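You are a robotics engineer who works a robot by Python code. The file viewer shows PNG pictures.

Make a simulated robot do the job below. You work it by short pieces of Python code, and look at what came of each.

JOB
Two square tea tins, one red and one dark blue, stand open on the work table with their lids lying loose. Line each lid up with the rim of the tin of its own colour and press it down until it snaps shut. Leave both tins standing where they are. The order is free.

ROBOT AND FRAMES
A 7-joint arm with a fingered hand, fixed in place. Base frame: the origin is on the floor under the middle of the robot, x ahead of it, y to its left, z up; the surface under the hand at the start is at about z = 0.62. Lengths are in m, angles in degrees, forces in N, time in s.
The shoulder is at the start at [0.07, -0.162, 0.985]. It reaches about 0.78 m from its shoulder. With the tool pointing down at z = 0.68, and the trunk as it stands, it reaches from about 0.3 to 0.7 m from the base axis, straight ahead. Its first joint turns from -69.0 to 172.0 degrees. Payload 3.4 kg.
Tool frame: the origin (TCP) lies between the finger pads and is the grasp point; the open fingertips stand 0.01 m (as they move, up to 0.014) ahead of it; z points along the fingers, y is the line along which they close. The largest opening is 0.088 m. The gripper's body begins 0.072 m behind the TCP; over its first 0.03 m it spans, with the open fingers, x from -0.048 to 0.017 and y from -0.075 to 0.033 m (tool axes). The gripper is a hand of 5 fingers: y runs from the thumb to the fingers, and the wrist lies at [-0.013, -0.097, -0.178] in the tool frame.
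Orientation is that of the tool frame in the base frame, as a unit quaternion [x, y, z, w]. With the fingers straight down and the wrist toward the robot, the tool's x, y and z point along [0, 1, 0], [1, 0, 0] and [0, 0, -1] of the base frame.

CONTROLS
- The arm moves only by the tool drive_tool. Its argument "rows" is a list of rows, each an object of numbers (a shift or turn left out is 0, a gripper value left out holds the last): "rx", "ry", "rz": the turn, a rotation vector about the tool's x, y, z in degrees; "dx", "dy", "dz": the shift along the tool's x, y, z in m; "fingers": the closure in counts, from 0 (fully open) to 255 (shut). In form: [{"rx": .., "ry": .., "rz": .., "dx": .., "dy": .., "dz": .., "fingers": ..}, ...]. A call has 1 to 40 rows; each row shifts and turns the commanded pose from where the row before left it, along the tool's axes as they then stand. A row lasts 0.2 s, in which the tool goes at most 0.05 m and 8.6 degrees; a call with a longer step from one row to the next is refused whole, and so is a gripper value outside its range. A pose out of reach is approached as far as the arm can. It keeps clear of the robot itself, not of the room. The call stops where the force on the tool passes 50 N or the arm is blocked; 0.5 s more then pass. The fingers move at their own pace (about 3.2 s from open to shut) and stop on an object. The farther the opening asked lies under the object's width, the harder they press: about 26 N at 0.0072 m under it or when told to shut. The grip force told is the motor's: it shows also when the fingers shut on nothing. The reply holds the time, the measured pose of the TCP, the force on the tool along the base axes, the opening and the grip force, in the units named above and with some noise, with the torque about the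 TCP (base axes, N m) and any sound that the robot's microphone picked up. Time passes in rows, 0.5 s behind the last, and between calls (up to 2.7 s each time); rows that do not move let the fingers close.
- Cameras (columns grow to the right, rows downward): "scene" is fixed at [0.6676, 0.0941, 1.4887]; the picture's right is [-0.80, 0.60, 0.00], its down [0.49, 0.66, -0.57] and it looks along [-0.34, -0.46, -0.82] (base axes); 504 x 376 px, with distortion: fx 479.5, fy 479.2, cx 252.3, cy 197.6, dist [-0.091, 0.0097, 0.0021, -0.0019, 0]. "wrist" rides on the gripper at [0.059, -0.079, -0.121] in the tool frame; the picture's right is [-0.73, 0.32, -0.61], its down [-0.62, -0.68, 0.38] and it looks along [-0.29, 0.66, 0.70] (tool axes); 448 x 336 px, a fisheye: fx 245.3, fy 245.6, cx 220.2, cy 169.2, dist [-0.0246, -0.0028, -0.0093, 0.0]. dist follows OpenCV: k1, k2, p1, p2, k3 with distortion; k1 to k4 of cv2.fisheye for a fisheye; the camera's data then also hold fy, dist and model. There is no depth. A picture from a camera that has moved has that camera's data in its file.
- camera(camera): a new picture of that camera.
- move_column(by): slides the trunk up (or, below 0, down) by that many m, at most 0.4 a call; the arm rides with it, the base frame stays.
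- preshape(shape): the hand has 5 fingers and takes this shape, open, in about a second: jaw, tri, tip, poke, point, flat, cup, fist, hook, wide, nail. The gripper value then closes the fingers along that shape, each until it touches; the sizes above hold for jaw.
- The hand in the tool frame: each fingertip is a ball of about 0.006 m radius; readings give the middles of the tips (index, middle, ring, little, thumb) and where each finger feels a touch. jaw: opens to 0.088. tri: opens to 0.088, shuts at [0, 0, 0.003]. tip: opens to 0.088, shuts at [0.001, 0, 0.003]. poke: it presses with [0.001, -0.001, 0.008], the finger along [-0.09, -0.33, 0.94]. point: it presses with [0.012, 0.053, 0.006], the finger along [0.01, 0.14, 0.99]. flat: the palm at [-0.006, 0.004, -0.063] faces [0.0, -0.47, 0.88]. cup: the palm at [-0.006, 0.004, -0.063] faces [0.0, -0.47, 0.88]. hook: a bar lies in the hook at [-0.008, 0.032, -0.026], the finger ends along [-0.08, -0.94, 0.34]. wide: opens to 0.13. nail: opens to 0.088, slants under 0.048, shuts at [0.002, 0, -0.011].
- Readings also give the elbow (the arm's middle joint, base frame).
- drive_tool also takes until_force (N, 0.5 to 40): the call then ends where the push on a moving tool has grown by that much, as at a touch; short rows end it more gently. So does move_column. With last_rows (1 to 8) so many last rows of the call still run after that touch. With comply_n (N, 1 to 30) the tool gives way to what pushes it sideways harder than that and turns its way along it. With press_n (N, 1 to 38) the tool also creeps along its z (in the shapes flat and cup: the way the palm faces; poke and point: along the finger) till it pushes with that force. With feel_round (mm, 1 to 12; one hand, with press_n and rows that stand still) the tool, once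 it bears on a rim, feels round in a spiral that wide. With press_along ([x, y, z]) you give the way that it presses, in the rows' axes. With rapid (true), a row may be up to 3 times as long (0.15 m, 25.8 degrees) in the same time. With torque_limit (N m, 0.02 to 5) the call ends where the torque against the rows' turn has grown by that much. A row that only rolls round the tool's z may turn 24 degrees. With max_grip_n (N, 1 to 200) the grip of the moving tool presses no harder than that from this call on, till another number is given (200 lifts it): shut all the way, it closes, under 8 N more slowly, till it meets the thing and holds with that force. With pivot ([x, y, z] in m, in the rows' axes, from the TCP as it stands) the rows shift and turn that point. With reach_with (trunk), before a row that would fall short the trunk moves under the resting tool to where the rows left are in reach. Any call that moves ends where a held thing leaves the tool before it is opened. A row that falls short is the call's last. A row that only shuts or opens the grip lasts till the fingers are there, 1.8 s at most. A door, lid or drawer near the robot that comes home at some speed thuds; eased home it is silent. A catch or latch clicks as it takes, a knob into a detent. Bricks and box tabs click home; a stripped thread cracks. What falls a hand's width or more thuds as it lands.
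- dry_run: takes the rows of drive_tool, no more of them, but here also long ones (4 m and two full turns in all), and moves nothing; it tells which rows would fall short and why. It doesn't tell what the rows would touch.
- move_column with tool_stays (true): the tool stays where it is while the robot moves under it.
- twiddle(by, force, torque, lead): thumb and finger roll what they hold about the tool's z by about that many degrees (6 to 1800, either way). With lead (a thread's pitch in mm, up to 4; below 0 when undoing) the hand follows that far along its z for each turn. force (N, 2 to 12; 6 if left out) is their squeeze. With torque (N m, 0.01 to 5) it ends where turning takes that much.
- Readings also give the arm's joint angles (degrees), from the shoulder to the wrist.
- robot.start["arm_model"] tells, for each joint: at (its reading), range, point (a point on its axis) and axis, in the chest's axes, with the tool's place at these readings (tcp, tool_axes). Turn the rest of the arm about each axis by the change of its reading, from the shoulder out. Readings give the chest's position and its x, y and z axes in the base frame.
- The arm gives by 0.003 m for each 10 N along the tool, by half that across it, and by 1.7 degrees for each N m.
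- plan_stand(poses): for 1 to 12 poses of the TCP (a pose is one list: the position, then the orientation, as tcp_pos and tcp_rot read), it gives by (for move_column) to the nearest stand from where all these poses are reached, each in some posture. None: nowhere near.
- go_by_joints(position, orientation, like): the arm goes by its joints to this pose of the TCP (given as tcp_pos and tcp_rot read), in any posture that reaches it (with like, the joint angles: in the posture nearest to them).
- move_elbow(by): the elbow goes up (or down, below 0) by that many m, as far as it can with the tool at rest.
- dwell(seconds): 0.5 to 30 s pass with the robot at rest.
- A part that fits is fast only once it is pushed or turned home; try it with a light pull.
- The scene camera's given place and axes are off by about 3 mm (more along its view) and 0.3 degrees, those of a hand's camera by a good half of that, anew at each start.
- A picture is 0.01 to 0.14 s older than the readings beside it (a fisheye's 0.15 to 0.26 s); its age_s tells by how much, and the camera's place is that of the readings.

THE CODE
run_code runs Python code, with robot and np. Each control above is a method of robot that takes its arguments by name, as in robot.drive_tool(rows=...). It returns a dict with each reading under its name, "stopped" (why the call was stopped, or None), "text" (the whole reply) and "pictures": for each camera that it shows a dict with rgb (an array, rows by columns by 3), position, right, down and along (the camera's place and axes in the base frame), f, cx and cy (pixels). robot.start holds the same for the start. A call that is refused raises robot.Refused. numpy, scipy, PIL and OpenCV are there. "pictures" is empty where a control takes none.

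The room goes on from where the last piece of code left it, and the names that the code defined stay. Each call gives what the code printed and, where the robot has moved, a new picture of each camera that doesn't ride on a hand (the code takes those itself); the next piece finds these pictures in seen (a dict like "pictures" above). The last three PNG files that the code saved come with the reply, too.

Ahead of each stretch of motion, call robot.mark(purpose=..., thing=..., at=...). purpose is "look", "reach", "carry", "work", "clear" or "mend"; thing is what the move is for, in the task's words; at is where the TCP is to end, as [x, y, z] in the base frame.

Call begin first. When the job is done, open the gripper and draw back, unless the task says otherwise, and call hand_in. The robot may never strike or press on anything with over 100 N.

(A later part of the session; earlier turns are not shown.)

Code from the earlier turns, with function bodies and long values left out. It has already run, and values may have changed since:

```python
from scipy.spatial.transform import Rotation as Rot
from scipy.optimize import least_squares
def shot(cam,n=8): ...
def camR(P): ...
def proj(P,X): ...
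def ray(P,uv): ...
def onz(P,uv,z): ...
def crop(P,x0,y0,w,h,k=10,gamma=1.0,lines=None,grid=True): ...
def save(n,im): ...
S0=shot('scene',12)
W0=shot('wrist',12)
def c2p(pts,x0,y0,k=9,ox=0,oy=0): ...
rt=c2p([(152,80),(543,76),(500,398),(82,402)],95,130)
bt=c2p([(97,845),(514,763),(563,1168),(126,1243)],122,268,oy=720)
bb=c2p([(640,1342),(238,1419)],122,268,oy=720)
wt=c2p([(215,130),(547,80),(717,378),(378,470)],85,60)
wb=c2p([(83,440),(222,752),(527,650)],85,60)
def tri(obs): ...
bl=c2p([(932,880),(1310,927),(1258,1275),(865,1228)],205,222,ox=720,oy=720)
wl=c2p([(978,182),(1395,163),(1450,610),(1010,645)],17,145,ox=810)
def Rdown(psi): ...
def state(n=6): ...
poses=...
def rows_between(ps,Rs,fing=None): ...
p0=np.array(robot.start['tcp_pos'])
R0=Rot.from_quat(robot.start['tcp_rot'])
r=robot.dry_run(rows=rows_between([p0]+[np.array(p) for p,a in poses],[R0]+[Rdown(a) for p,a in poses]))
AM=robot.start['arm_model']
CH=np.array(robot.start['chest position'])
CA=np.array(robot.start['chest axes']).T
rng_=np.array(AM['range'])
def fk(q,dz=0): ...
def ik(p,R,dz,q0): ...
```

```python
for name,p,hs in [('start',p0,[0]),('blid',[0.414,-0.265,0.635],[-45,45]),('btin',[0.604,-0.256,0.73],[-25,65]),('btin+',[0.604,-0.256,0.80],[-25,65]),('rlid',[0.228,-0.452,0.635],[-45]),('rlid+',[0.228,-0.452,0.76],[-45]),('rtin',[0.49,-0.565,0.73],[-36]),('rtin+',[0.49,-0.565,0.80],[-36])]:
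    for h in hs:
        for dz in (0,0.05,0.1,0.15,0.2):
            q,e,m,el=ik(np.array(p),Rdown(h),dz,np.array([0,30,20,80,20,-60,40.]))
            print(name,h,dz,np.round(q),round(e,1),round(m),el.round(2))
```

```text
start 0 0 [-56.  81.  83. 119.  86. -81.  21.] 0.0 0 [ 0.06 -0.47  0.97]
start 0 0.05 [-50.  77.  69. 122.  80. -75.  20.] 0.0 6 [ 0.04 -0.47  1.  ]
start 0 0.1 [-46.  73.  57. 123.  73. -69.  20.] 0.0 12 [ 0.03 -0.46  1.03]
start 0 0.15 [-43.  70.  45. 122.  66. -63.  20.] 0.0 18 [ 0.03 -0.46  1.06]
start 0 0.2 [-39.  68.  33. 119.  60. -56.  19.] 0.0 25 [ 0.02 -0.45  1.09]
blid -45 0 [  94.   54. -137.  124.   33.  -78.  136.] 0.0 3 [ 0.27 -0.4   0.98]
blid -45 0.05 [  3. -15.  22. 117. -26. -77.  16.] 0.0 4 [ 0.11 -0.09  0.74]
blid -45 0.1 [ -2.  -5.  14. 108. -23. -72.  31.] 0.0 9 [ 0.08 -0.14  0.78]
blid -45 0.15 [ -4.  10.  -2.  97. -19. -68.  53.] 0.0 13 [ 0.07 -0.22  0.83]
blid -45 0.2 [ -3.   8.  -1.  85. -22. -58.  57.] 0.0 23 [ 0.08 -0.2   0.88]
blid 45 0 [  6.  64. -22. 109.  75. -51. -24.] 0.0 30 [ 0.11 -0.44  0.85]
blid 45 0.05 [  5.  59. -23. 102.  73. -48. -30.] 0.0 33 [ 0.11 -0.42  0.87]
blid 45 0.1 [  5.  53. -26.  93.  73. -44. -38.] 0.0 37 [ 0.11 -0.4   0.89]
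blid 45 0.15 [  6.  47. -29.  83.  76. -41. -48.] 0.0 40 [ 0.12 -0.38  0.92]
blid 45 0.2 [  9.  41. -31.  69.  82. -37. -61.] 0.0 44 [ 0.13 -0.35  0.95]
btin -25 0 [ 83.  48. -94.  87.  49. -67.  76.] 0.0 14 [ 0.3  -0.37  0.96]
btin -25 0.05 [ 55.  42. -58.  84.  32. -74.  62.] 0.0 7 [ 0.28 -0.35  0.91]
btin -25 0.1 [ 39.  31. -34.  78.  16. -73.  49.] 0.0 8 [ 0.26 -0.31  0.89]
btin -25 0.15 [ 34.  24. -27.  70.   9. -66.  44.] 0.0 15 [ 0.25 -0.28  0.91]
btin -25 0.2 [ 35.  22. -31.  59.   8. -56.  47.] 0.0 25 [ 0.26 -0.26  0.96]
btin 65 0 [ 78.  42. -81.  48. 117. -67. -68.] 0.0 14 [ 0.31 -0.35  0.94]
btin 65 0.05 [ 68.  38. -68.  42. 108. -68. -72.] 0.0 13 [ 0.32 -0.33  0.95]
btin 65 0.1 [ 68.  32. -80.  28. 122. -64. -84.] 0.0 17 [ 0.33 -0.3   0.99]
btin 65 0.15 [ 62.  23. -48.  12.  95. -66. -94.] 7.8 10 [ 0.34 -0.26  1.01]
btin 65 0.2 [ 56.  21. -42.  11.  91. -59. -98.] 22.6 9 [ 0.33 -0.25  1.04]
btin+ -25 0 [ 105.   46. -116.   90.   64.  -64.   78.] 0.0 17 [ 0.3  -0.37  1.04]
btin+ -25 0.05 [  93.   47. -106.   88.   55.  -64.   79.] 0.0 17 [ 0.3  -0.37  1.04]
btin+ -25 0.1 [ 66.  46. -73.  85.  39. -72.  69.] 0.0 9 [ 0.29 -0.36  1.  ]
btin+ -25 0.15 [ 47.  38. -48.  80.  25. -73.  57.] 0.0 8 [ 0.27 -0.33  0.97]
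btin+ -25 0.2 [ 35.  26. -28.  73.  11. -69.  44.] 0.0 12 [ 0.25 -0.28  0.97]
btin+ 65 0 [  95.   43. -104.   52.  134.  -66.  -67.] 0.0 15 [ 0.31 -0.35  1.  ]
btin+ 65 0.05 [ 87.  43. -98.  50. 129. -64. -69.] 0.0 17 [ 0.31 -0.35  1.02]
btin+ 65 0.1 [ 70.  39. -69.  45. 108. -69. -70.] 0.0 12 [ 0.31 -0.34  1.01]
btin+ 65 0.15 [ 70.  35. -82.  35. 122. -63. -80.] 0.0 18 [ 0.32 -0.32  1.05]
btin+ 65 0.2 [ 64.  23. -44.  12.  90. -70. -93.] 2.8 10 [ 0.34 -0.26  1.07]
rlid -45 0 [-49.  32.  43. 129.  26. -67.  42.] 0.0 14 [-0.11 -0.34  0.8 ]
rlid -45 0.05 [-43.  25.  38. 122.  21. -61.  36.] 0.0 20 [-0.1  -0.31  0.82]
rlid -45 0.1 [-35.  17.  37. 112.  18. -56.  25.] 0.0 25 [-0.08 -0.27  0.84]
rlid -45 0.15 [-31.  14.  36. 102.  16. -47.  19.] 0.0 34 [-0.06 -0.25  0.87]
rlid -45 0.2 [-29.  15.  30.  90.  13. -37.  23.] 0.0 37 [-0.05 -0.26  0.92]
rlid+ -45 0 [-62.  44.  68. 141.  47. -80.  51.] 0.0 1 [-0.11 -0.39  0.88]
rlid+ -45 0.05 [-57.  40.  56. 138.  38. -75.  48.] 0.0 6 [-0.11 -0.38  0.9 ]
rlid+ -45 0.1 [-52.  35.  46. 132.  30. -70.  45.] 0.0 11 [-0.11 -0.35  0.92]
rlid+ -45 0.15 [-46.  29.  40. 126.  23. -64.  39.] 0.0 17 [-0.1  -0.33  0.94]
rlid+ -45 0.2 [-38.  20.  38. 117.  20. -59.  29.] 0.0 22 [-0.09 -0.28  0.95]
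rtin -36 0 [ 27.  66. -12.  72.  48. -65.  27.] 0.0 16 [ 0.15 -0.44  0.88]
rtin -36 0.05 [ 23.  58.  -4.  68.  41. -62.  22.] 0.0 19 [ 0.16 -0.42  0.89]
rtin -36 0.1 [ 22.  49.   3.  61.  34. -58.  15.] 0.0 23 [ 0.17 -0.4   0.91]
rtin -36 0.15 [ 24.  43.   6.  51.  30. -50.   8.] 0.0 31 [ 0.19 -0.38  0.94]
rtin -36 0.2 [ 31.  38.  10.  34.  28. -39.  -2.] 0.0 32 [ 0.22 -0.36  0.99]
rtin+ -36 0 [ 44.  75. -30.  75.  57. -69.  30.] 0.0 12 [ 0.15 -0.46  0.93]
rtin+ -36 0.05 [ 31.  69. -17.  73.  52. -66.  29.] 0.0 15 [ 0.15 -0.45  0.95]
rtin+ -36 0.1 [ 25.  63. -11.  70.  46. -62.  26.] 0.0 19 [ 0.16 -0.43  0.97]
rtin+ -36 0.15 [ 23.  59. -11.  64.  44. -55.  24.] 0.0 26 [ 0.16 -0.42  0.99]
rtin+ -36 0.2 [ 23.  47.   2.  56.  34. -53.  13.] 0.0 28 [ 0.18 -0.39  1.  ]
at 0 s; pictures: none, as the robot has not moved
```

```python
robot.mark(purpose='reach',thing='red lid',at=[0.228,-0.452,0.635])
r=robot.move_column(by=0.18,tool_stays=True); print(r['text'])
last=r
def cur(): return np.array(last['tcp_pos']),Rot.from_quat(last['tcp_rot'])
p0,R0=cur()
poses=[([0.228,-0.452,0.72],-45),([0.228,-0.452,0.63],-45),([0.25,-0.46,0.76],-45),([0.49,-0.565,0.77],-36),([0.49,-0.565,0.72],-36),([0.49,-0.565,0.79],-36),([0.414,-0.265,0.72],-45),([0.414,-0.265,0.63],-45),([0.43,-0.265,0.76],-45),([0.604,-0.256,0.77],-25),([0.604,-0.256,0.72],-25),([0.56,-0.256,0.85],-25)]
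r=robot.dry_run(rows=rows_between([p0]+[np.array(p) for p,a in poses],[R0]+[Rdown(a) for p,a in poses])); print(r['text'])
```

```text
time_s: 3.2
tcp_pos: [0.3808, -0.394, 0.91]
tcp_rot: [0.707, 0.708, 0.001, -0.001]
ft_force: [-0.3, 1.0, 0.1]
wrist_torque: [-0.02, 0.02, -0.01]
opening: 0.0878
finger_force: 0.1
shape: jaw
fingertips: [[0.0051, 0.0483, 0.0013], [-0.0088, 0.0499, 0.0033], [-0.023, 0.0501, 0.0001], [-0.036, 0.0474, -0.0164], [-0.0001, -0.0499, 0.0004]]
joint angles: [-64.7, 76.4, 52.8, 121.1, 62.3, -48.2, 27.3]
elbow: [0.0313, -0.4674, 1.131]
trunk travel left (down, up): [-0.652, 0.288]
chest position: [-0.0008, -0.0029, 1.1655]
chest axes: [[1.0, 0.0, 0.0002], [0.0, 1.0, 0.0024], [-0.0002, -0.0024, 1.0]]
every row is in reach
fingertips at the last pose, as now bent (base frame): [[0.606, -0.272, 0.849], [0.601, -0.285, 0.848], [0.595, -0.297, 0.851], [0.588, -0.308, 0.867], [0.514, -0.234, 0.85]]
at 3 s; pictures: scene
```

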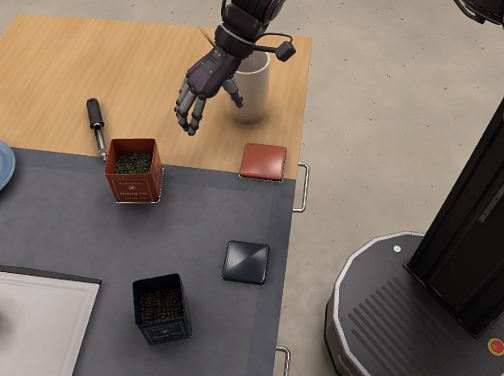

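```python
from scipy.spatial.transform import Slerp
from math import comb
def path(ctrl,R1,fing=None,vmax=0.035,wmax=6.5,p0=None,R0=None,rot_span=(0,1),nmin=2):
    if p0 is None: p0,R0=cur()
    C=np.array([p0]+list(ctrl),float); n=len(C)-1; t=np.linspace(0,1,400)[:,None]
    B=sum(comb(n,i)*t**i*(1-t)**(n-i)*C[i] for i in range(n+1))
    s=np.r_[0,np.cumsum(np.linalg.norm(np.diff(B,axis=0),axis=1))]+np.linspace(0,1e-9,400)
    ang=np.degrees((R0.inv()*R1).magnitude())
    N=max(nmin,int(np.ceil(1.5*s[-1]/vmax)),int(np.ceil(1.5*ang/wmax/(rot_span[1]-rot_span[0]))))
    u=np.linspace(0,1,N+1); u=3*u**2-2*u**3
    ps=np.array([np.interp(u*s[-1],s,B[:,k]) for k in range(3)]).T
    sl=Slerp([0,1],Rot.concatenate([R0,R1])); Rs=sl(np.clip((u-rot_span[0])/(rot_span[1]-rot_span[0]),0,1))
    return rows_between(ps,[Rs[i] for i in range(N+1)],fing)
def drive(rows,**k):
    global last
    last=robot.drive_tool(rows=rows,**k); print(last['text']); return last
robot.mark(purpose='reach',thing='red lid',at=[0.229,-0.451,0.70])
last=robot.preshape(shape='wide'); print(last['text'])
rows=path([[0.24,-0.44,0.80],[0.229,-0.451,0.70]],Rdown(-45),fing=24)
print(len(rows),robot.dry_run(rows=rows)['text'])
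drive(rows)
S1=shot('scene'); W1=shot('wrist',12); T1=last
save('w.png',crop(W1,0,0,448,336,3,0.8,grid=False)); save('s.png',crop(S1,0,0,504,376,3,0.8,grid=False))
```

```text
time_s: 4.1
tcp_pos: [0.3807, -0.394, 0.9104]
tcp_rot: [0.707, 0.708, 0.001, -0.001]
ft_force: [-0.5, -0.2, 0.3]
wrist_torque: [0.0, -0.01, -0.02]
opening: 0.1292
finger_force: 0.1
shape: wide
fingertips: [[0.0052, 0.0704, -0.0118], [-0.0088, 0.0703, -0.0098], [-0.0235, 0.0686, -0.0115], [-0.0378, 0.063, -0.0292], [-0.0004, -0.0695, -0.0107]]
joint angles: [-64.7, 76.4, 52.9, 121.2, 62.4, -48.4, 27.2]
elbow: [0.0313, -0.4674, 1.131]
trunk travel left (down, up): [-0.652, 0.288]
chest position: [-0.0008, -0.003, 1.1654]
chest axes: [[1.0, 0.0, 0.0002], [0.0, 1.0, 0.0025], [-0.0002, -0.0025, 1.0]]
12 every row is in reach
fingertips at the last pose, as now bent (base frame): [[0.281, -0.497, 0.714], [0.271, -0.507, 0.712], [0.26, -0.515, 0.713], [0.246, -0.522, 0.731], [0.179, -0.402, 0.713]]
time_s: 7.6
tcp_pos: [0.2287, -0.451, 0.7022]
tcp_rot: [0.924, 0.383, -0.002, 0.001]
ft_force: [-0.4, -0.4, -0.9]
wrist_torque: [-0.01, 0.0, 0.0]
opening: 0.1167
finger_force: 0.0
shape: wide
fingertips: [[0.0054, 0.0652, -0.0067], [-0.0086, 0.0647, -0.007], [-0.0231, 0.0654, -0.0104], [-0.0365, 0.0614, -0.0273], [-0.0009, -0.0651, -0.0072]]
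joint angles: [-40.5, 25.1, 29.0, 110.6, 14.3, -50.9, 39.2]
elbow: [-0.0891, -0.3049, 0.9388]
joints allow a turn about the tool's z of: [240.0, -50.0]
trunk travel left (down, up): [-0.652, 0.288]
chest position: [-0.0001, -0.0027, 1.1631]
chest axes: [[1.0, 0.0, 0.0008], [0.0, 1.0, 0.002], [-0.0008, -0.002, 1.0]]
at 8 s; pictures: scene, w.png, s.png
```

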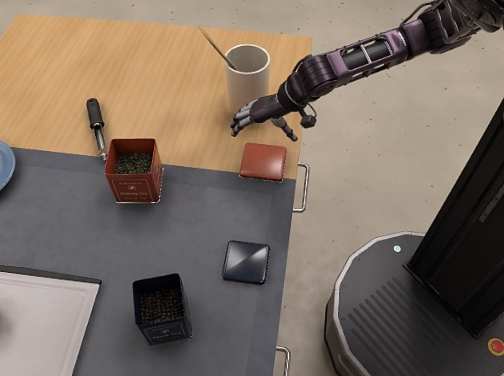

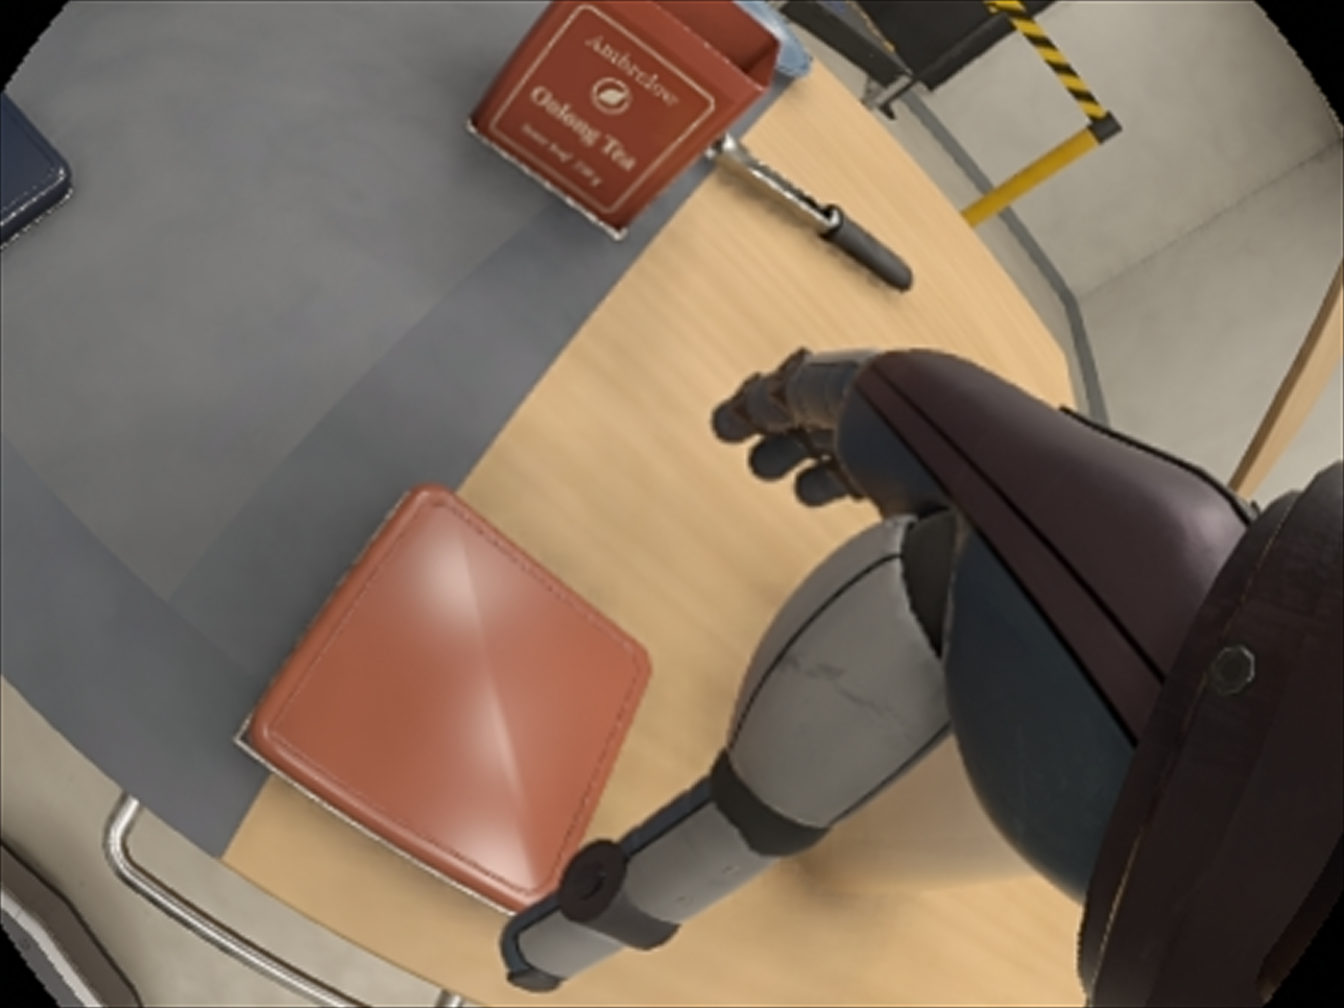

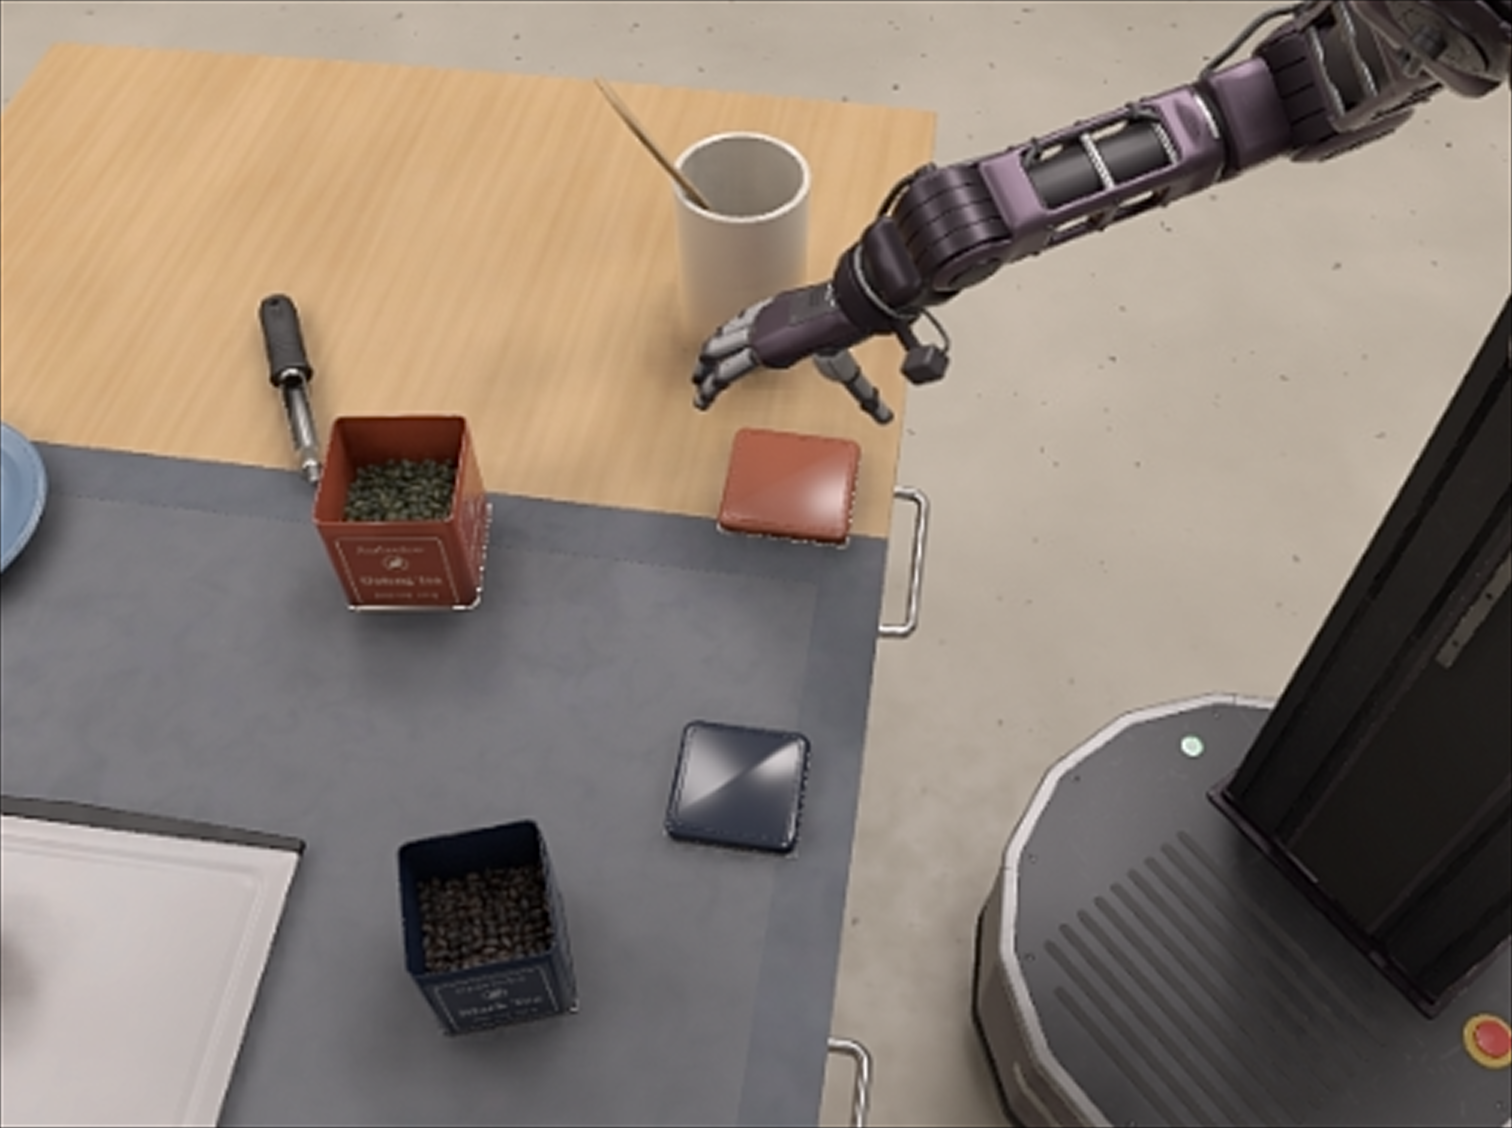

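```python
save('a.png',crop(W1,70,155,160,160,8,0.8))
save('b.png',crop(W1,150,0,120,90,10,0.8))
def tips(T): return np.array(T['tcp_pos'])+Rot.from_quat(T['tcp_rot']).apply(np.array(T['fingertips']))
save('c.png',crop(S1,222,105,100,115,10,0.7,lines=[(tips(T1),(0,255,0))]))
print(proj(W1,tips(T1))*3+1)
for P,T in ((W0,robot.start),(W1,T1)):
    R=Rot.from_quat(T['tcp_rot']); print(R.inv().apply(P['position']-T['tcp_pos']), R.inv().apply(camR(P)))
print(np.array([robot.camera(camera='wrist')['pictures']['wrist']['position'] for _ in range(4)]))
```

```text
[[722.6009 428.5524]
 [760.3697 464.2396]
 [806.6701 492.1928]
 [884.6551 509.3931]
 [530.93   946.345 ]]
[ 0.0598 -0.0786 -0.1198] [[-0.727   0.3222 -0.6064]
 [-0.623  -0.6809  0.3851]
 [-0.2888  0.6577  0.6957]]
[ 0.0583 -0.0771 -0.1204] [[-0.7277  0.3232 -0.6049]
 [-0.6221 -0.6823  0.3839]
 [-0.2887  0.6557  0.6976]]
[[ 0.2157 -0.3549  0.8223]
 [ 0.2157 -0.3549  0.8223]
 [ 0.2157 -0.3549  0.8223]
 [ 0.2157 -0.3549  0.8223]]
at 8 s; pictures: a.png, b.png, c.png
```

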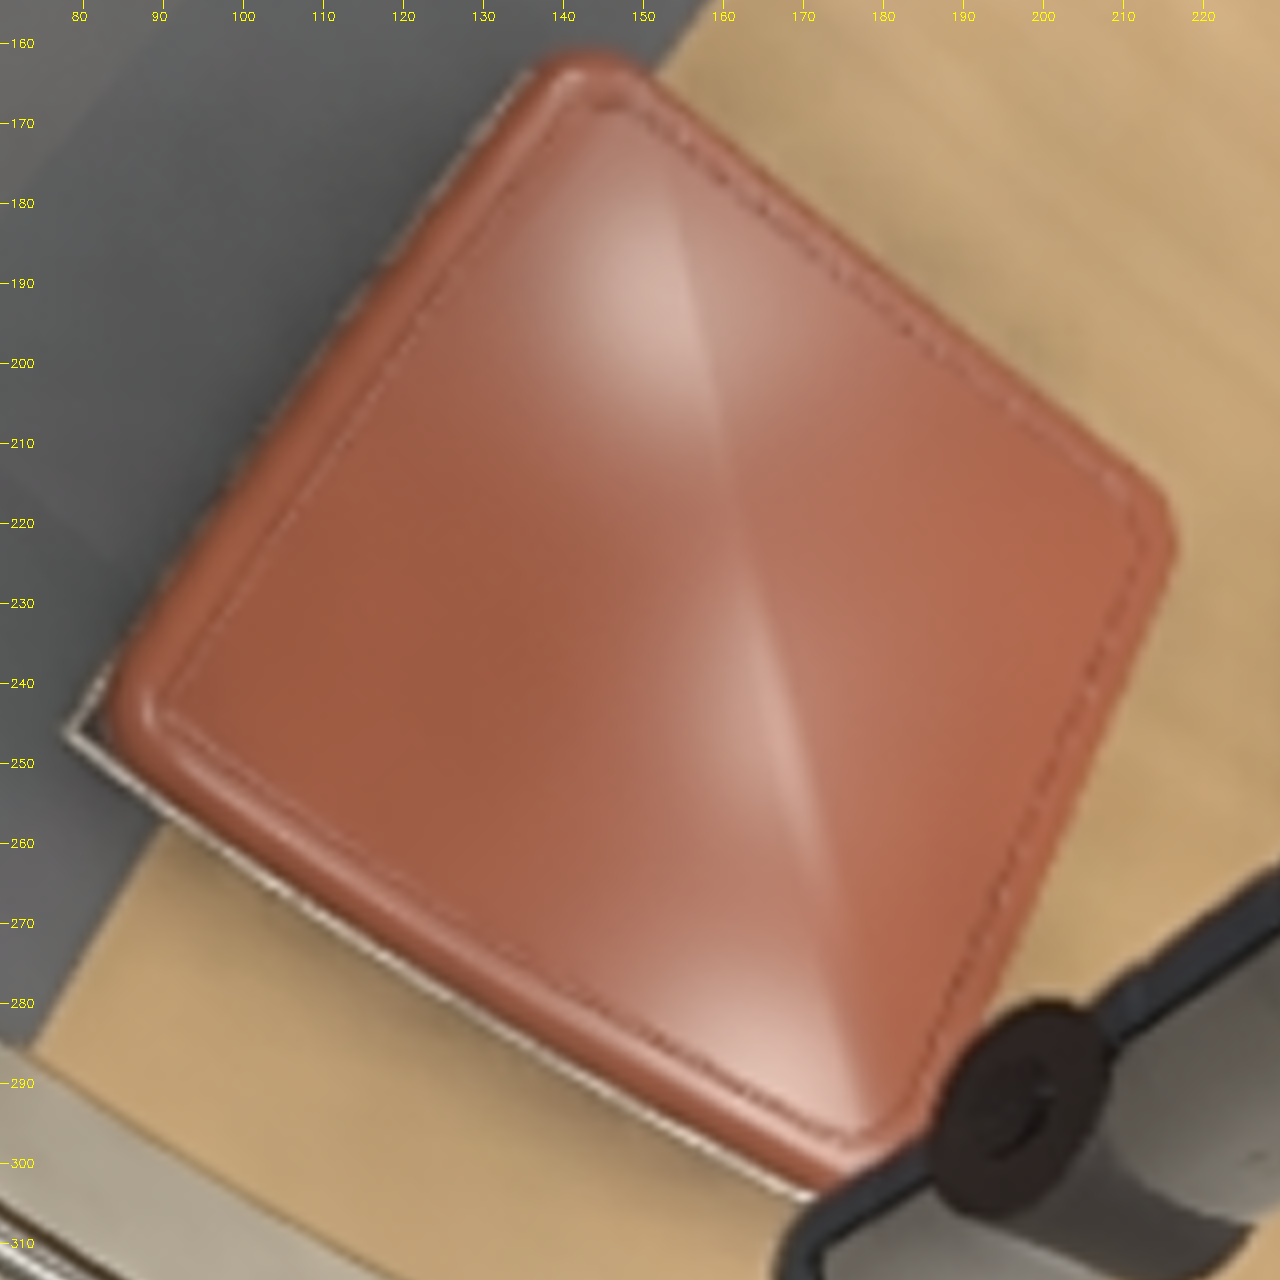

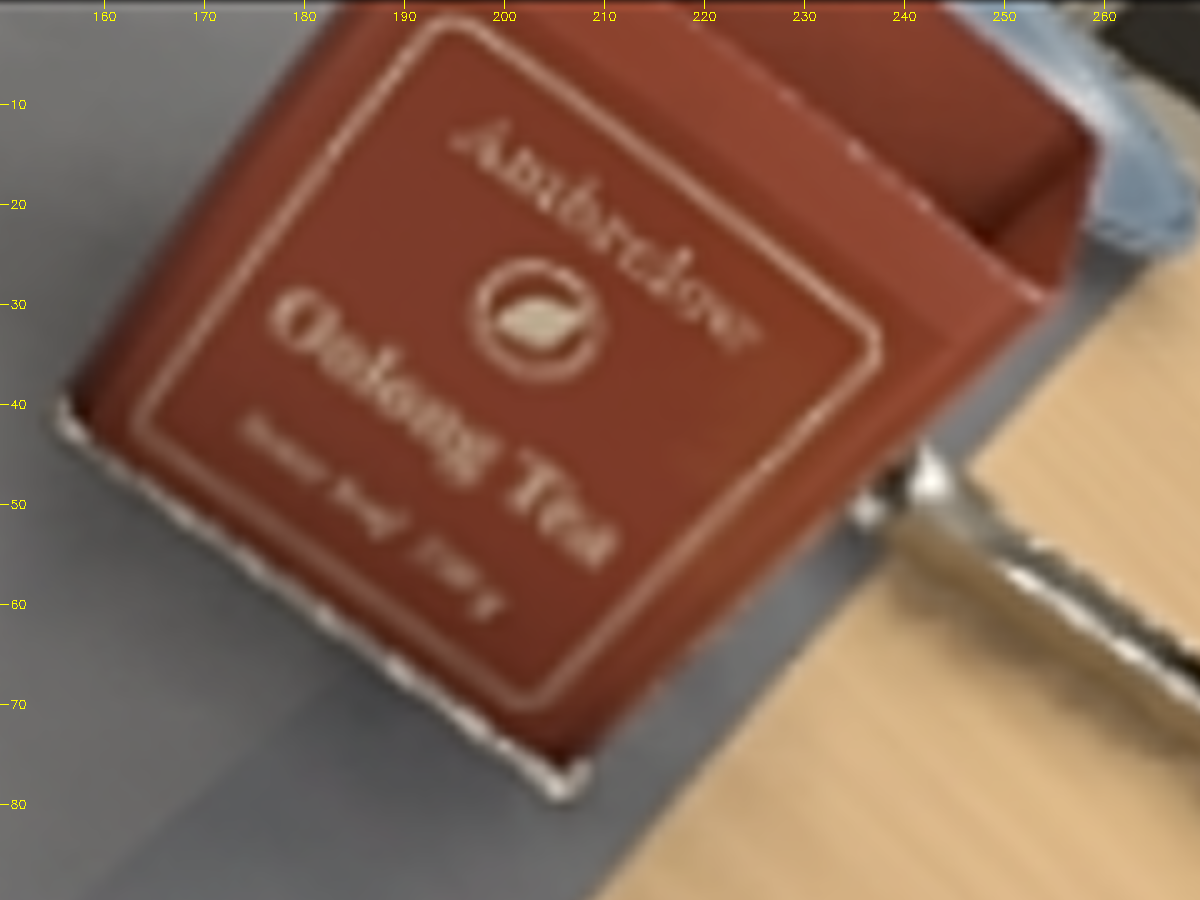

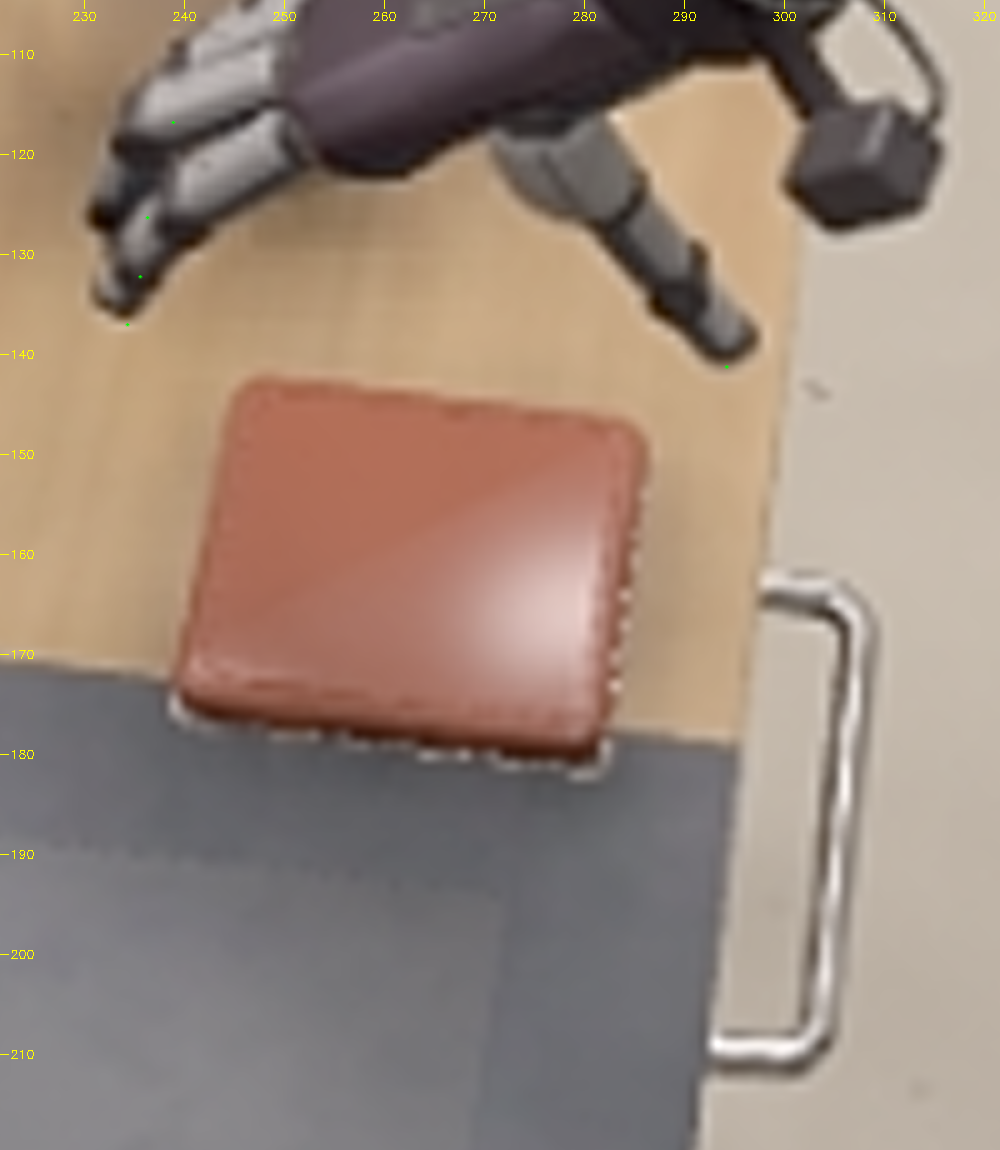

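```python
def adj(P,d):
    Q=dict(P); R=camR(P); R2=Rot.from_rotvec(np.radians(d[3:6])).as_matrix()@R
    Q['position']=P['position']+np.array(d[:3])*1e-3@R; Q['right'],Q['down'],Q['along']=R2; return Q
sc=lambda p:c2p(p,222,105,10); w1a=lambda p:c2p(p,70,155,8); w0b=lambda p:c2p(p,40,246,9,ox=810); w1b=lambda p:c2p(p,150,0,10); w0r=lambda p:c2p(p,170,200,9)
VIEWS={'S':S0,'W0':W0,'W1':W1}
PTS={'matc':[('S',sc((740,745))),('W1',w1a((33,1050))),('W0',w0b((885,770)))],
 'mati':[('S',sc((503,893))),('W0',w0b((1025,477))),('W1',c2p((167,598),0,0,3))],
 'bead':[('S',sc((603,775))),('W1',w1a((67,735))),('W0',w0b((1002,690)))],
 'board':[('S',c2p((478,352),60,255,12)),('W0',c2p((1012,303),160,115,12,ox=720))],
 'rrim1':[('S',rt[1]),('W1',w1b((1058,310)))],
 'rrim0':[('S',rt[0]),('W1',w1b((1103,135)))],
 'rrim2':[('S',rt[2]),('W0',w0r((400,258)))],
 'rbot1':[('S',c2p((617,335),95,130)),('W1',w1b((567,797)))],
}
for i,j in [(0,2),(1,3),(2,0),(3,1)]: PTS['brim%d'%i]=[('S',bt[i]),('W0',wt[j])]
KNOWN=[(tips(T1)[4],sc((730,338))),(tips(T1)[0],sc((120,293))),(tips(robot.start)[4],c2p((640,830),160,0,8)),(tips(robot.start)[0],c2p((252,1053),160,0,8))]
def ba():
    names=list(PTS); wv=[v for v in VIEWS if v!='S']
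    X0=np.array([tri([(VIEWS[v],uv) for v,uv in PTS[n]])[0] for n in names])
    def cams(x):
        C={'S':adj(S0,x[:6])}
        for i,v in enumerate(wv): C[v]=adj(VIEWS[v],x[6:12]+x[12+6*i:18+6*i])
        return C
    o=12+6*len(wv)
    def f(x):
        C=cams(x); X=X0+x[o:].reshape(-1,3)*1e-3
        r=[x[:6]/[3,3,5,.3,.3,.3],x[6:12]/[1.5,1.5,2,.18,.18,.18],(x[12:o].reshape(-1,6)/[.7,.7,.7,.08,.08,.08]).ravel()]
        for n,Xi in zip(names,X):
            for v,uv in PTS[n]: r.append((proj(C[v],Xi)[0]-uv)/0.4)
        for Xk,uv in KNOWN: r.append((proj(C['S'],Xk)[0]-uv)/0.8)
        return np.concatenate(r)
    s=least_squares(f,np.zeros(o+3*len(names)),loss='soft_l1')
    X=X0+s.x[o:].reshape(-1,3)*1e-3; C=cams(s.x)
    print(s.x[:o].reshape(-1,6).round(2))
    for n,Xi in zip(names,X): print(n,Xi,[np.round(proj(C[v],Xi)[0]-uv,1) for v,uv in PTS[n]])
    print([np.round(proj(C['S'],Xk)[0]-uv,1) for Xk,uv in KNOWN])
    return s.x,C,dict(zip(names,X))
xb,C,XP=ba()
```

```text
[[ 0.24 -1.57  0.31  0.35 -0.03  0.  ]
 [ 0.17  0.64  0.01 -0.03 -0.11  0.04]
 [ 0.01  0.04  0.2  -0.01 -0.01  0.01]
 [ 0.03  0.09 -0.2   0.   -0.01 -0.01]]
matc [ 0.2023 -0.3659  0.6229] [array([-0.1,  0.1]), array([-0.1,  0. ]), array([0. , 0.2])]
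mati [ 0.2707 -0.3646  0.625 ] [array([ 0.1, -0. ]), array([0.2, 0. ]), array([-0.1,  0. ])]
bead [ 0.2318 -0.3776  0.6232] [array([ 0.1, -0.1]), array([0.1, 0. ]), array([-0. , -0.3])]
board [ 0.6746 -0.3923  0.633 ] [array([0.1, 0.1]), array([0.1, 0. ])]
rrim1 [ 0.4277 -0.5703  0.7304] [array([-0. , -0.3]), array([-0.2,  0. ])]
rrim0 [ 0.5027 -0.6241  0.7307] [array([0. , 0.1]), array([ 0.1, -0. ])]
rrim2 [ 0.483  -0.4951  0.728 ] [array([-0.2, -0.2]), array([-0.3, -0. ])]
rbot1 [ 0.4254 -0.5698  0.6275] [array([0.1, 0.6]), array([ 0.3, -0. ])]
brim0 [ 0.625  -0.3088  0.7276] [array([0., 0.]), array([0., 0.])]
brim1 [ 0.551  -0.2759  0.7272] [array([0.1, 0. ]), array([0.1, 0. ])]
brim2 [ 0.5874 -0.2012  0.7269] [array([-0.1, -0. ]), array([-0.1, -0. ])]
brim3 [ 0.6595 -0.2357  0.7283] [array([-0., -0.]), array([-0., -0.])]
[array([-0.7,  0.6]), array([0.3, 0.8]), array([-0.4, -0.6]), array([ 1.1, -0.6])]
at 8 s; pictures: none, as the robot has not moved
```

```python
def side(k,h,z,t):
    t=np.array(t,float)
    return {'a+':np.c_[h+0*t,t*h,z+0*t],'a-':np.c_[-h+0*t,t*h,z+0*t],'b+':np.c_[t*h,h+0*t,z+0*t],'b-':np.c_[t*h,-h+0*t,z+0*t]}[k]
def place(L,pose):  # x,y,z,yaw,(tilt about a, tilt about b)
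    e=list(pose[3:])+[0,0]
    return Rot.from_euler('ZXY',e[:3],degrees=True).apply(L)+pose[:3]
def ldist(P,L3,uv):
    c=proj(P,L3); out=[]
    for p in np.atleast_2d(uv):
        i=min(np.argmin(np.linalg.norm((c[:-1]+c[1:])/2-p,axis=1)),len(c)-2); d=c[i+1]-c[i]; d/=np.linalg.norm(d)
        out.append(d[0]*(p-c[i])[1]-d[1]*(p-c[i])[0])
    return np.array(out)
TT=np.linspace(-1.2,1.2,61)
def sq(h,z,n=25): return np.vstack([side(k,h,z,np.linspace(-1,1,n)) for k in ('a+','a-','b+','b-')])
OB=[('W1','bead','a-',w1a([(130,780),(280,885),(430,985),(600,1085),(740,1163),(800,1193)])),
('W1','bead','b+',w1a([(90,693),(105,668),(440,185),(490,117),(520,80)])),
('W1','gr','a+',w1a([(690,152),(762,210),(907,330),(1017,412),(1100,478)])),
('W1','gr','b-',w1a([(1120,612),(1092,680),(1033,815),(997,905),(958,997),(925,1075)])),
('W1','gr','a-',w1a([(610,1022),(720,1083),(810,1128),(400,888),(230,765)])),
('W1','gr','b+',w1a([(200,650),(305,495),(410,338),(510,195)])),
('W1','sil','a+',w1a([(700,112),(900,280),(1100,440)])),('W1','sil','b-',w1a([(1160,600),(1090,770),(1005,980)])),
('S','bead','b+',sc([(305,735),(355,743),(432,755),(510,765)])),('S','bead','a-',sc([(615,685),(626,595),(636,540)])),('S','bead','a+',sc([(174,708)])),
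('S','sil','b-',sc([(300,378),(450,398),(600,415)])),('S','sil','a+',sc([(228,420),(205,545),(183,655)])),
('S','gr','b+',sc([(250,680),(340,692),(480,712)]))]
def f(x):
    pose=x[:4]; g={'bead':(x[4],0),'gr':(x[5],x[6]),'sil':(x[7],x[8])}
    return np.concatenate([ldist(C[v],place(side(k,*g[n],TT),pose),uv) for v,n,k,uv in OB])
s=least_squares(f,[0.231,-0.447,0.623,-45,0.049,0.043,0.012,0.048,0.01],x_scale=[1e-3]*3+[1]+[1e-3]*5); print(s.x, s.fun.std()); RL=s.x
x=s.x; L=[(place(sq(x[4],0),x[:4]),(0,255,0)),(place(sq(x[5],x[6]),x[:4]),(0,255,255)),(place(sq(x[7],x[8]),x[:4]),(0,0,255))]
save('a.png',np.hstack([crop(C['W1'],70,155,160,160,5,0.8,L),crop(C['S'],222,122,80,80,10,0.8,L)]))
```

```text
[  0.2319  -0.4476   0.6246 -44.9542   0.0497   0.0437   0.0091   0.0481   0.0093] 0.3343386358144855
at 8 s; pictures: a.png
```

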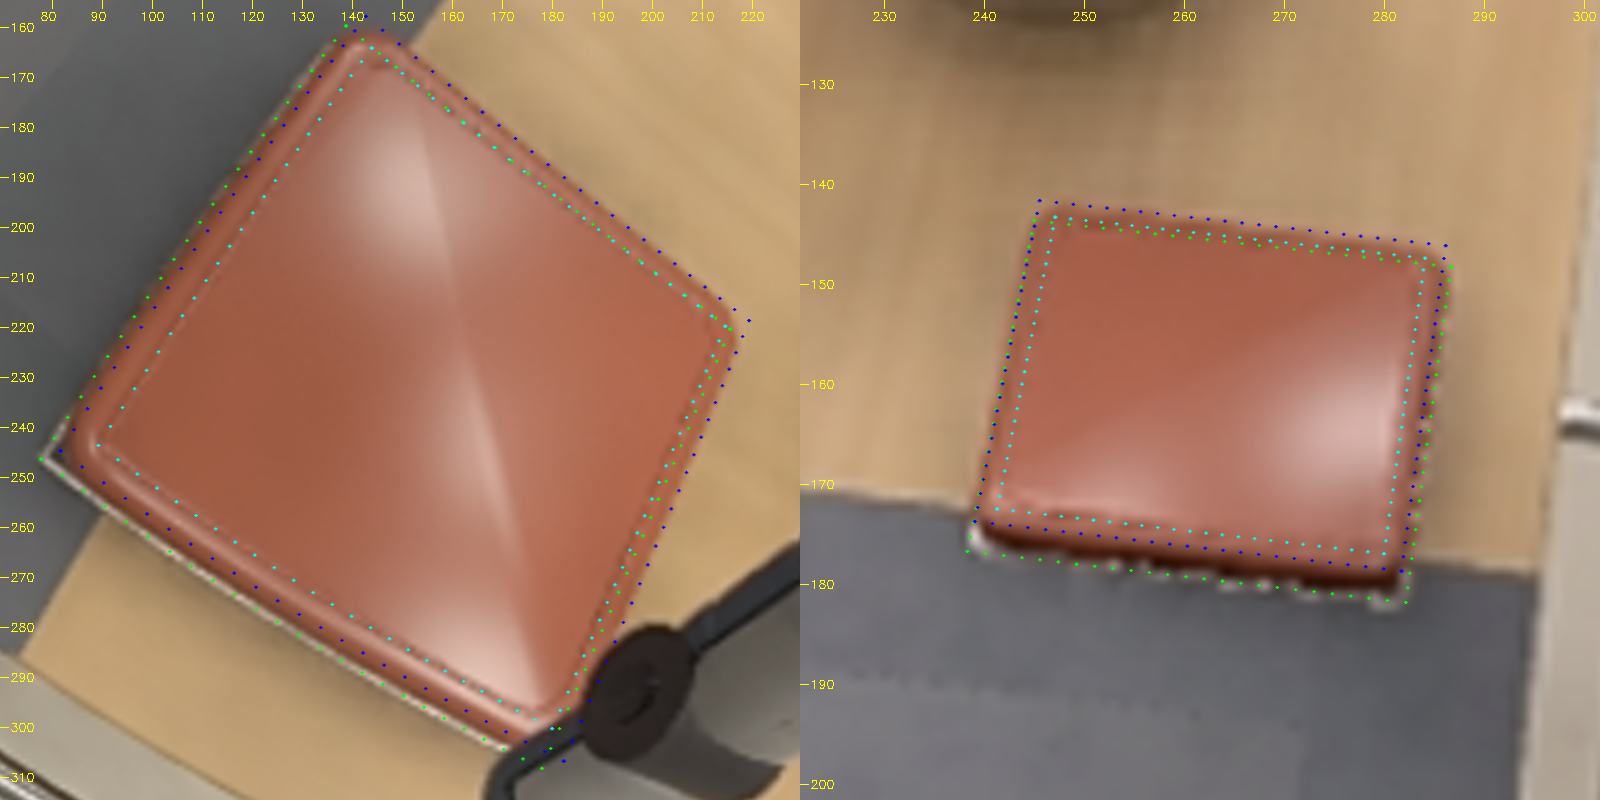

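```python
g=np.array([0.2319,-0.4476,0])+0.002*np.array([.707,.707,0])
robot.mark(purpose='reach',thing='red lid',at=[g[0],g[1],0.626])
p0,R0=cur(); pa=g+[0,0,0.640]; Ra=Rdown(-45)
drive(path([g+[0,0,0.67],pa],Ra,fing=34,vmax=0.025))
W2=shot('wrist',8); T2=last
R=Rot.from_quat(T2['tcp_rot']); print(R.inv().apply(W2['position']-T2['tcp_pos']))
save('w.png',crop(adj(W2,xb[6:12]),60,100,260,236,5,0.8,L))
```

```text
time_s: 8.9
tcp_pos: [0.2315, -0.4475, 0.6396]
tcp_rot: [0.924, 0.383, -0.002, 0.001]
ft_force: [-0.3, -0.4, 0.6]
wrist_torque: [0.03, -0.01, 0.02]
opening: 0.112
finger_force: 0.0
shape: wide
fingertips: [[0.0046, 0.0617, -0.0044], [-0.0094, 0.0632, -0.0041], [-0.0237, 0.0632, -0.009], [-0.0361, 0.0597, -0.0251], [0.0001, -0.0629, -0.0053]]
joint angles: [-33.9, 21.8, 24.1, 96.9, 9.4, -41.2, 37.5]
elbow: [-0.0651, -0.285, 0.9173]
joints allow a turn about the tool's z of: [210.0, -320.0]
trunk travel left (down, up): [-0.652, 0.288]
chest position: [-0.0001, -0.0026, 1.1631]
chest axes: [[1.0, 0.0, 0.0007], [0.0, 1.0, 0.002], [-0.0007, -0.002, 1.0]]
[ 0.0603 -0.0779 -0.1198]
at 9 s; pictures: scene, w.png
```

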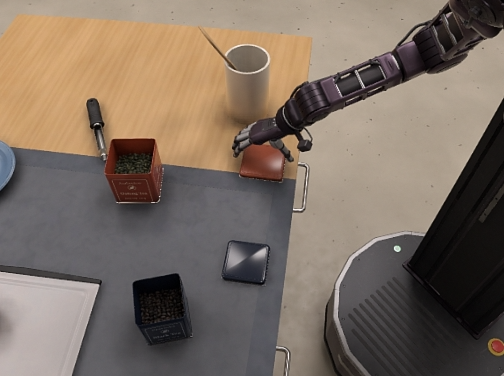

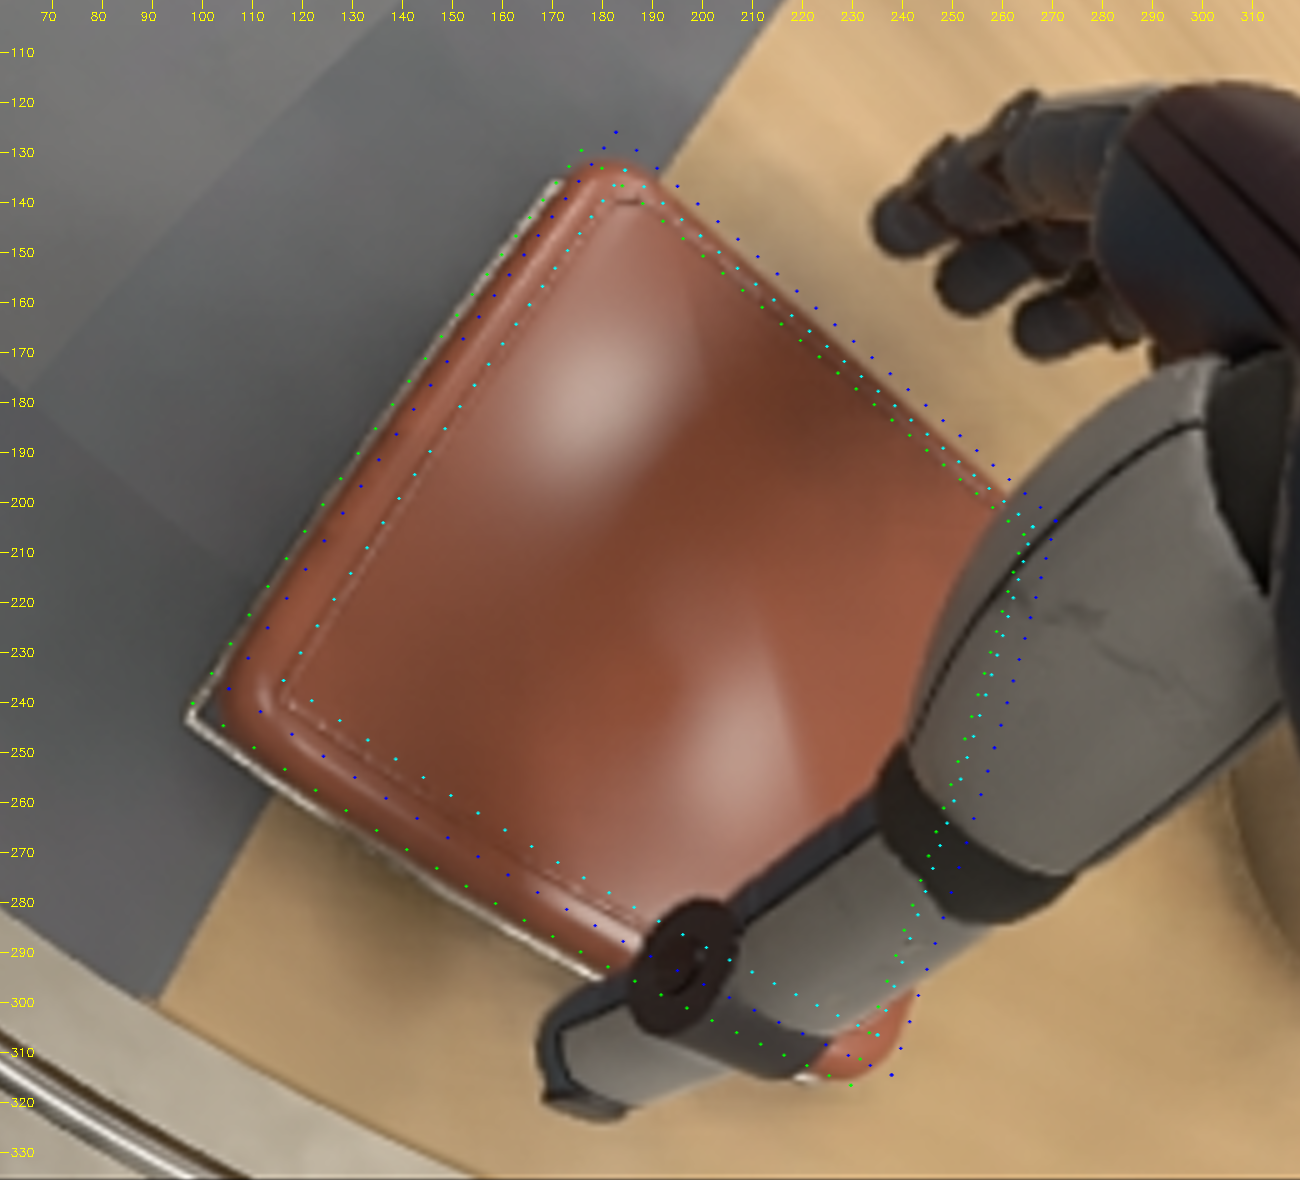

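```python
rows=[dict(dz=0.004,dx=0.0006,dy=-0.0002)]*3+[dict(dz=0.0015)]*7
drive(rows,until_force=2.5)
```

```text
time_s: 11.4
tcp_pos: [0.2334, -0.4449, 0.6204]
tcp_rot: [0.924, 0.382, 0.001, 0.002]
ft_force: [1.2, -1.3, -0.5]
wrist_torque: [-0.02, 0.02, -0.03]
opening: 0.1127
finger_force: 0.0
shape: wide
fingertips: [[0.0046, 0.0617, -0.0044], [-0.0089, 0.0629, -0.0051], [-0.0237, 0.0632, -0.009], [-0.0361, 0.0597, -0.0251], [0.0001, -0.0629, -0.0053]]
touch: [-, [-0.0064, 0.0656, 0.0017], -, -, -]
joint angles: [-32.0, 20.5, 23.2, 92.5, 7.6, -37.8, 37.1]
elbow: [-0.061, -0.2781, 0.9117]
joints allow a turn about the tool's z of: [200.0, -320.0]
trunk travel left (down, up): [-0.651, 0.289]
chest position: [-0.0001, -0.0025, 1.1631]
chest axes: [[1.0, 0.0, 0.0007], [0.0, 1.0, 0.0019], [-0.0007, -0.0019, 1.0]]
stopped in row 10: the force on the tool changed by as much as was asked; the commanded pose now lies on the row's line, as far along as the tool got
at 11 s; pictures: scene
```

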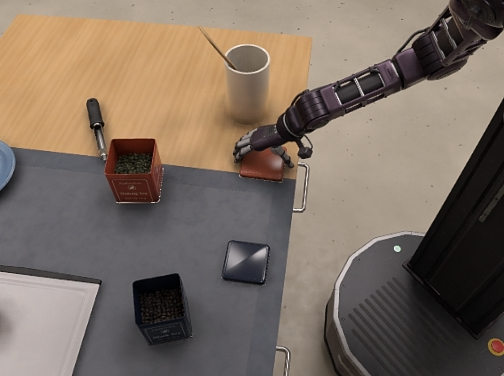

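```python
W3=shot('wrist',8); T3=last
robot.mark(purpose='reach',thing='red lid',at=[0.2334,-0.4455,0.624])
drive([dict(dz=-0.0018,fingers=46),dict(dz=-0.0017,fingers=58),dict(fingers=68),dict(fingers=78),dict()])
W4=shot('wrist',8); T4=last
save('w.png',np.hstack([crop(adj(W3,xb[6:12]),90,100,220,236,4,0.8,L),crop(adj(W4,xb[6:12]),90,100,220,236,4,0.8,L)]))
```

```text
time_s: 12.9
tcp_pos: [0.2342, -0.4453, 0.6238]
tcp_rot: [0.924, 0.382, 0.0, 0.002]
ft_force: [0.1, 0.3, 1.4]
mean force: [-0.12, -0.1, 1.69]
wrist_torque: [0.01, 0.02, -0.04]
opening: 0.1028
finger_force: 26.0
shape: wide
fingertips: [[0.0046, 0.0547, -0.0024], [-0.0099, 0.0558, -0.0011], [-0.0234, 0.0557, -0.0015], [-0.0378, 0.0507, -0.0187], [0.0001, -0.0529, -0.0007]]
touch: [[0.0049, 0.0525, -0.005], [-0.0086, 0.0538, 0.0001], [-0.0226, 0.0519, -0.0035], -, [-0.0004, -0.0493, -0.0027]]
joint angles: [-32.2, 20.8, 23.3, 93.3, 8.1, -38.5, 37.2]
elbow: [-0.0608, -0.2819, 0.9056]
joints allow a turn about the tool's z of: [200.0, -320.0]
trunk travel left (down, up): [-0.651, 0.289]
chest position: [-0.0002, -0.0023, 1.1632]
chest axes: [[1.0, 0.0, 0.0008], [0.0, 1.0, 0.0017], [-0.0008, -0.0017, 1.0]]
at 13 s; pictures: scene, w.png
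```

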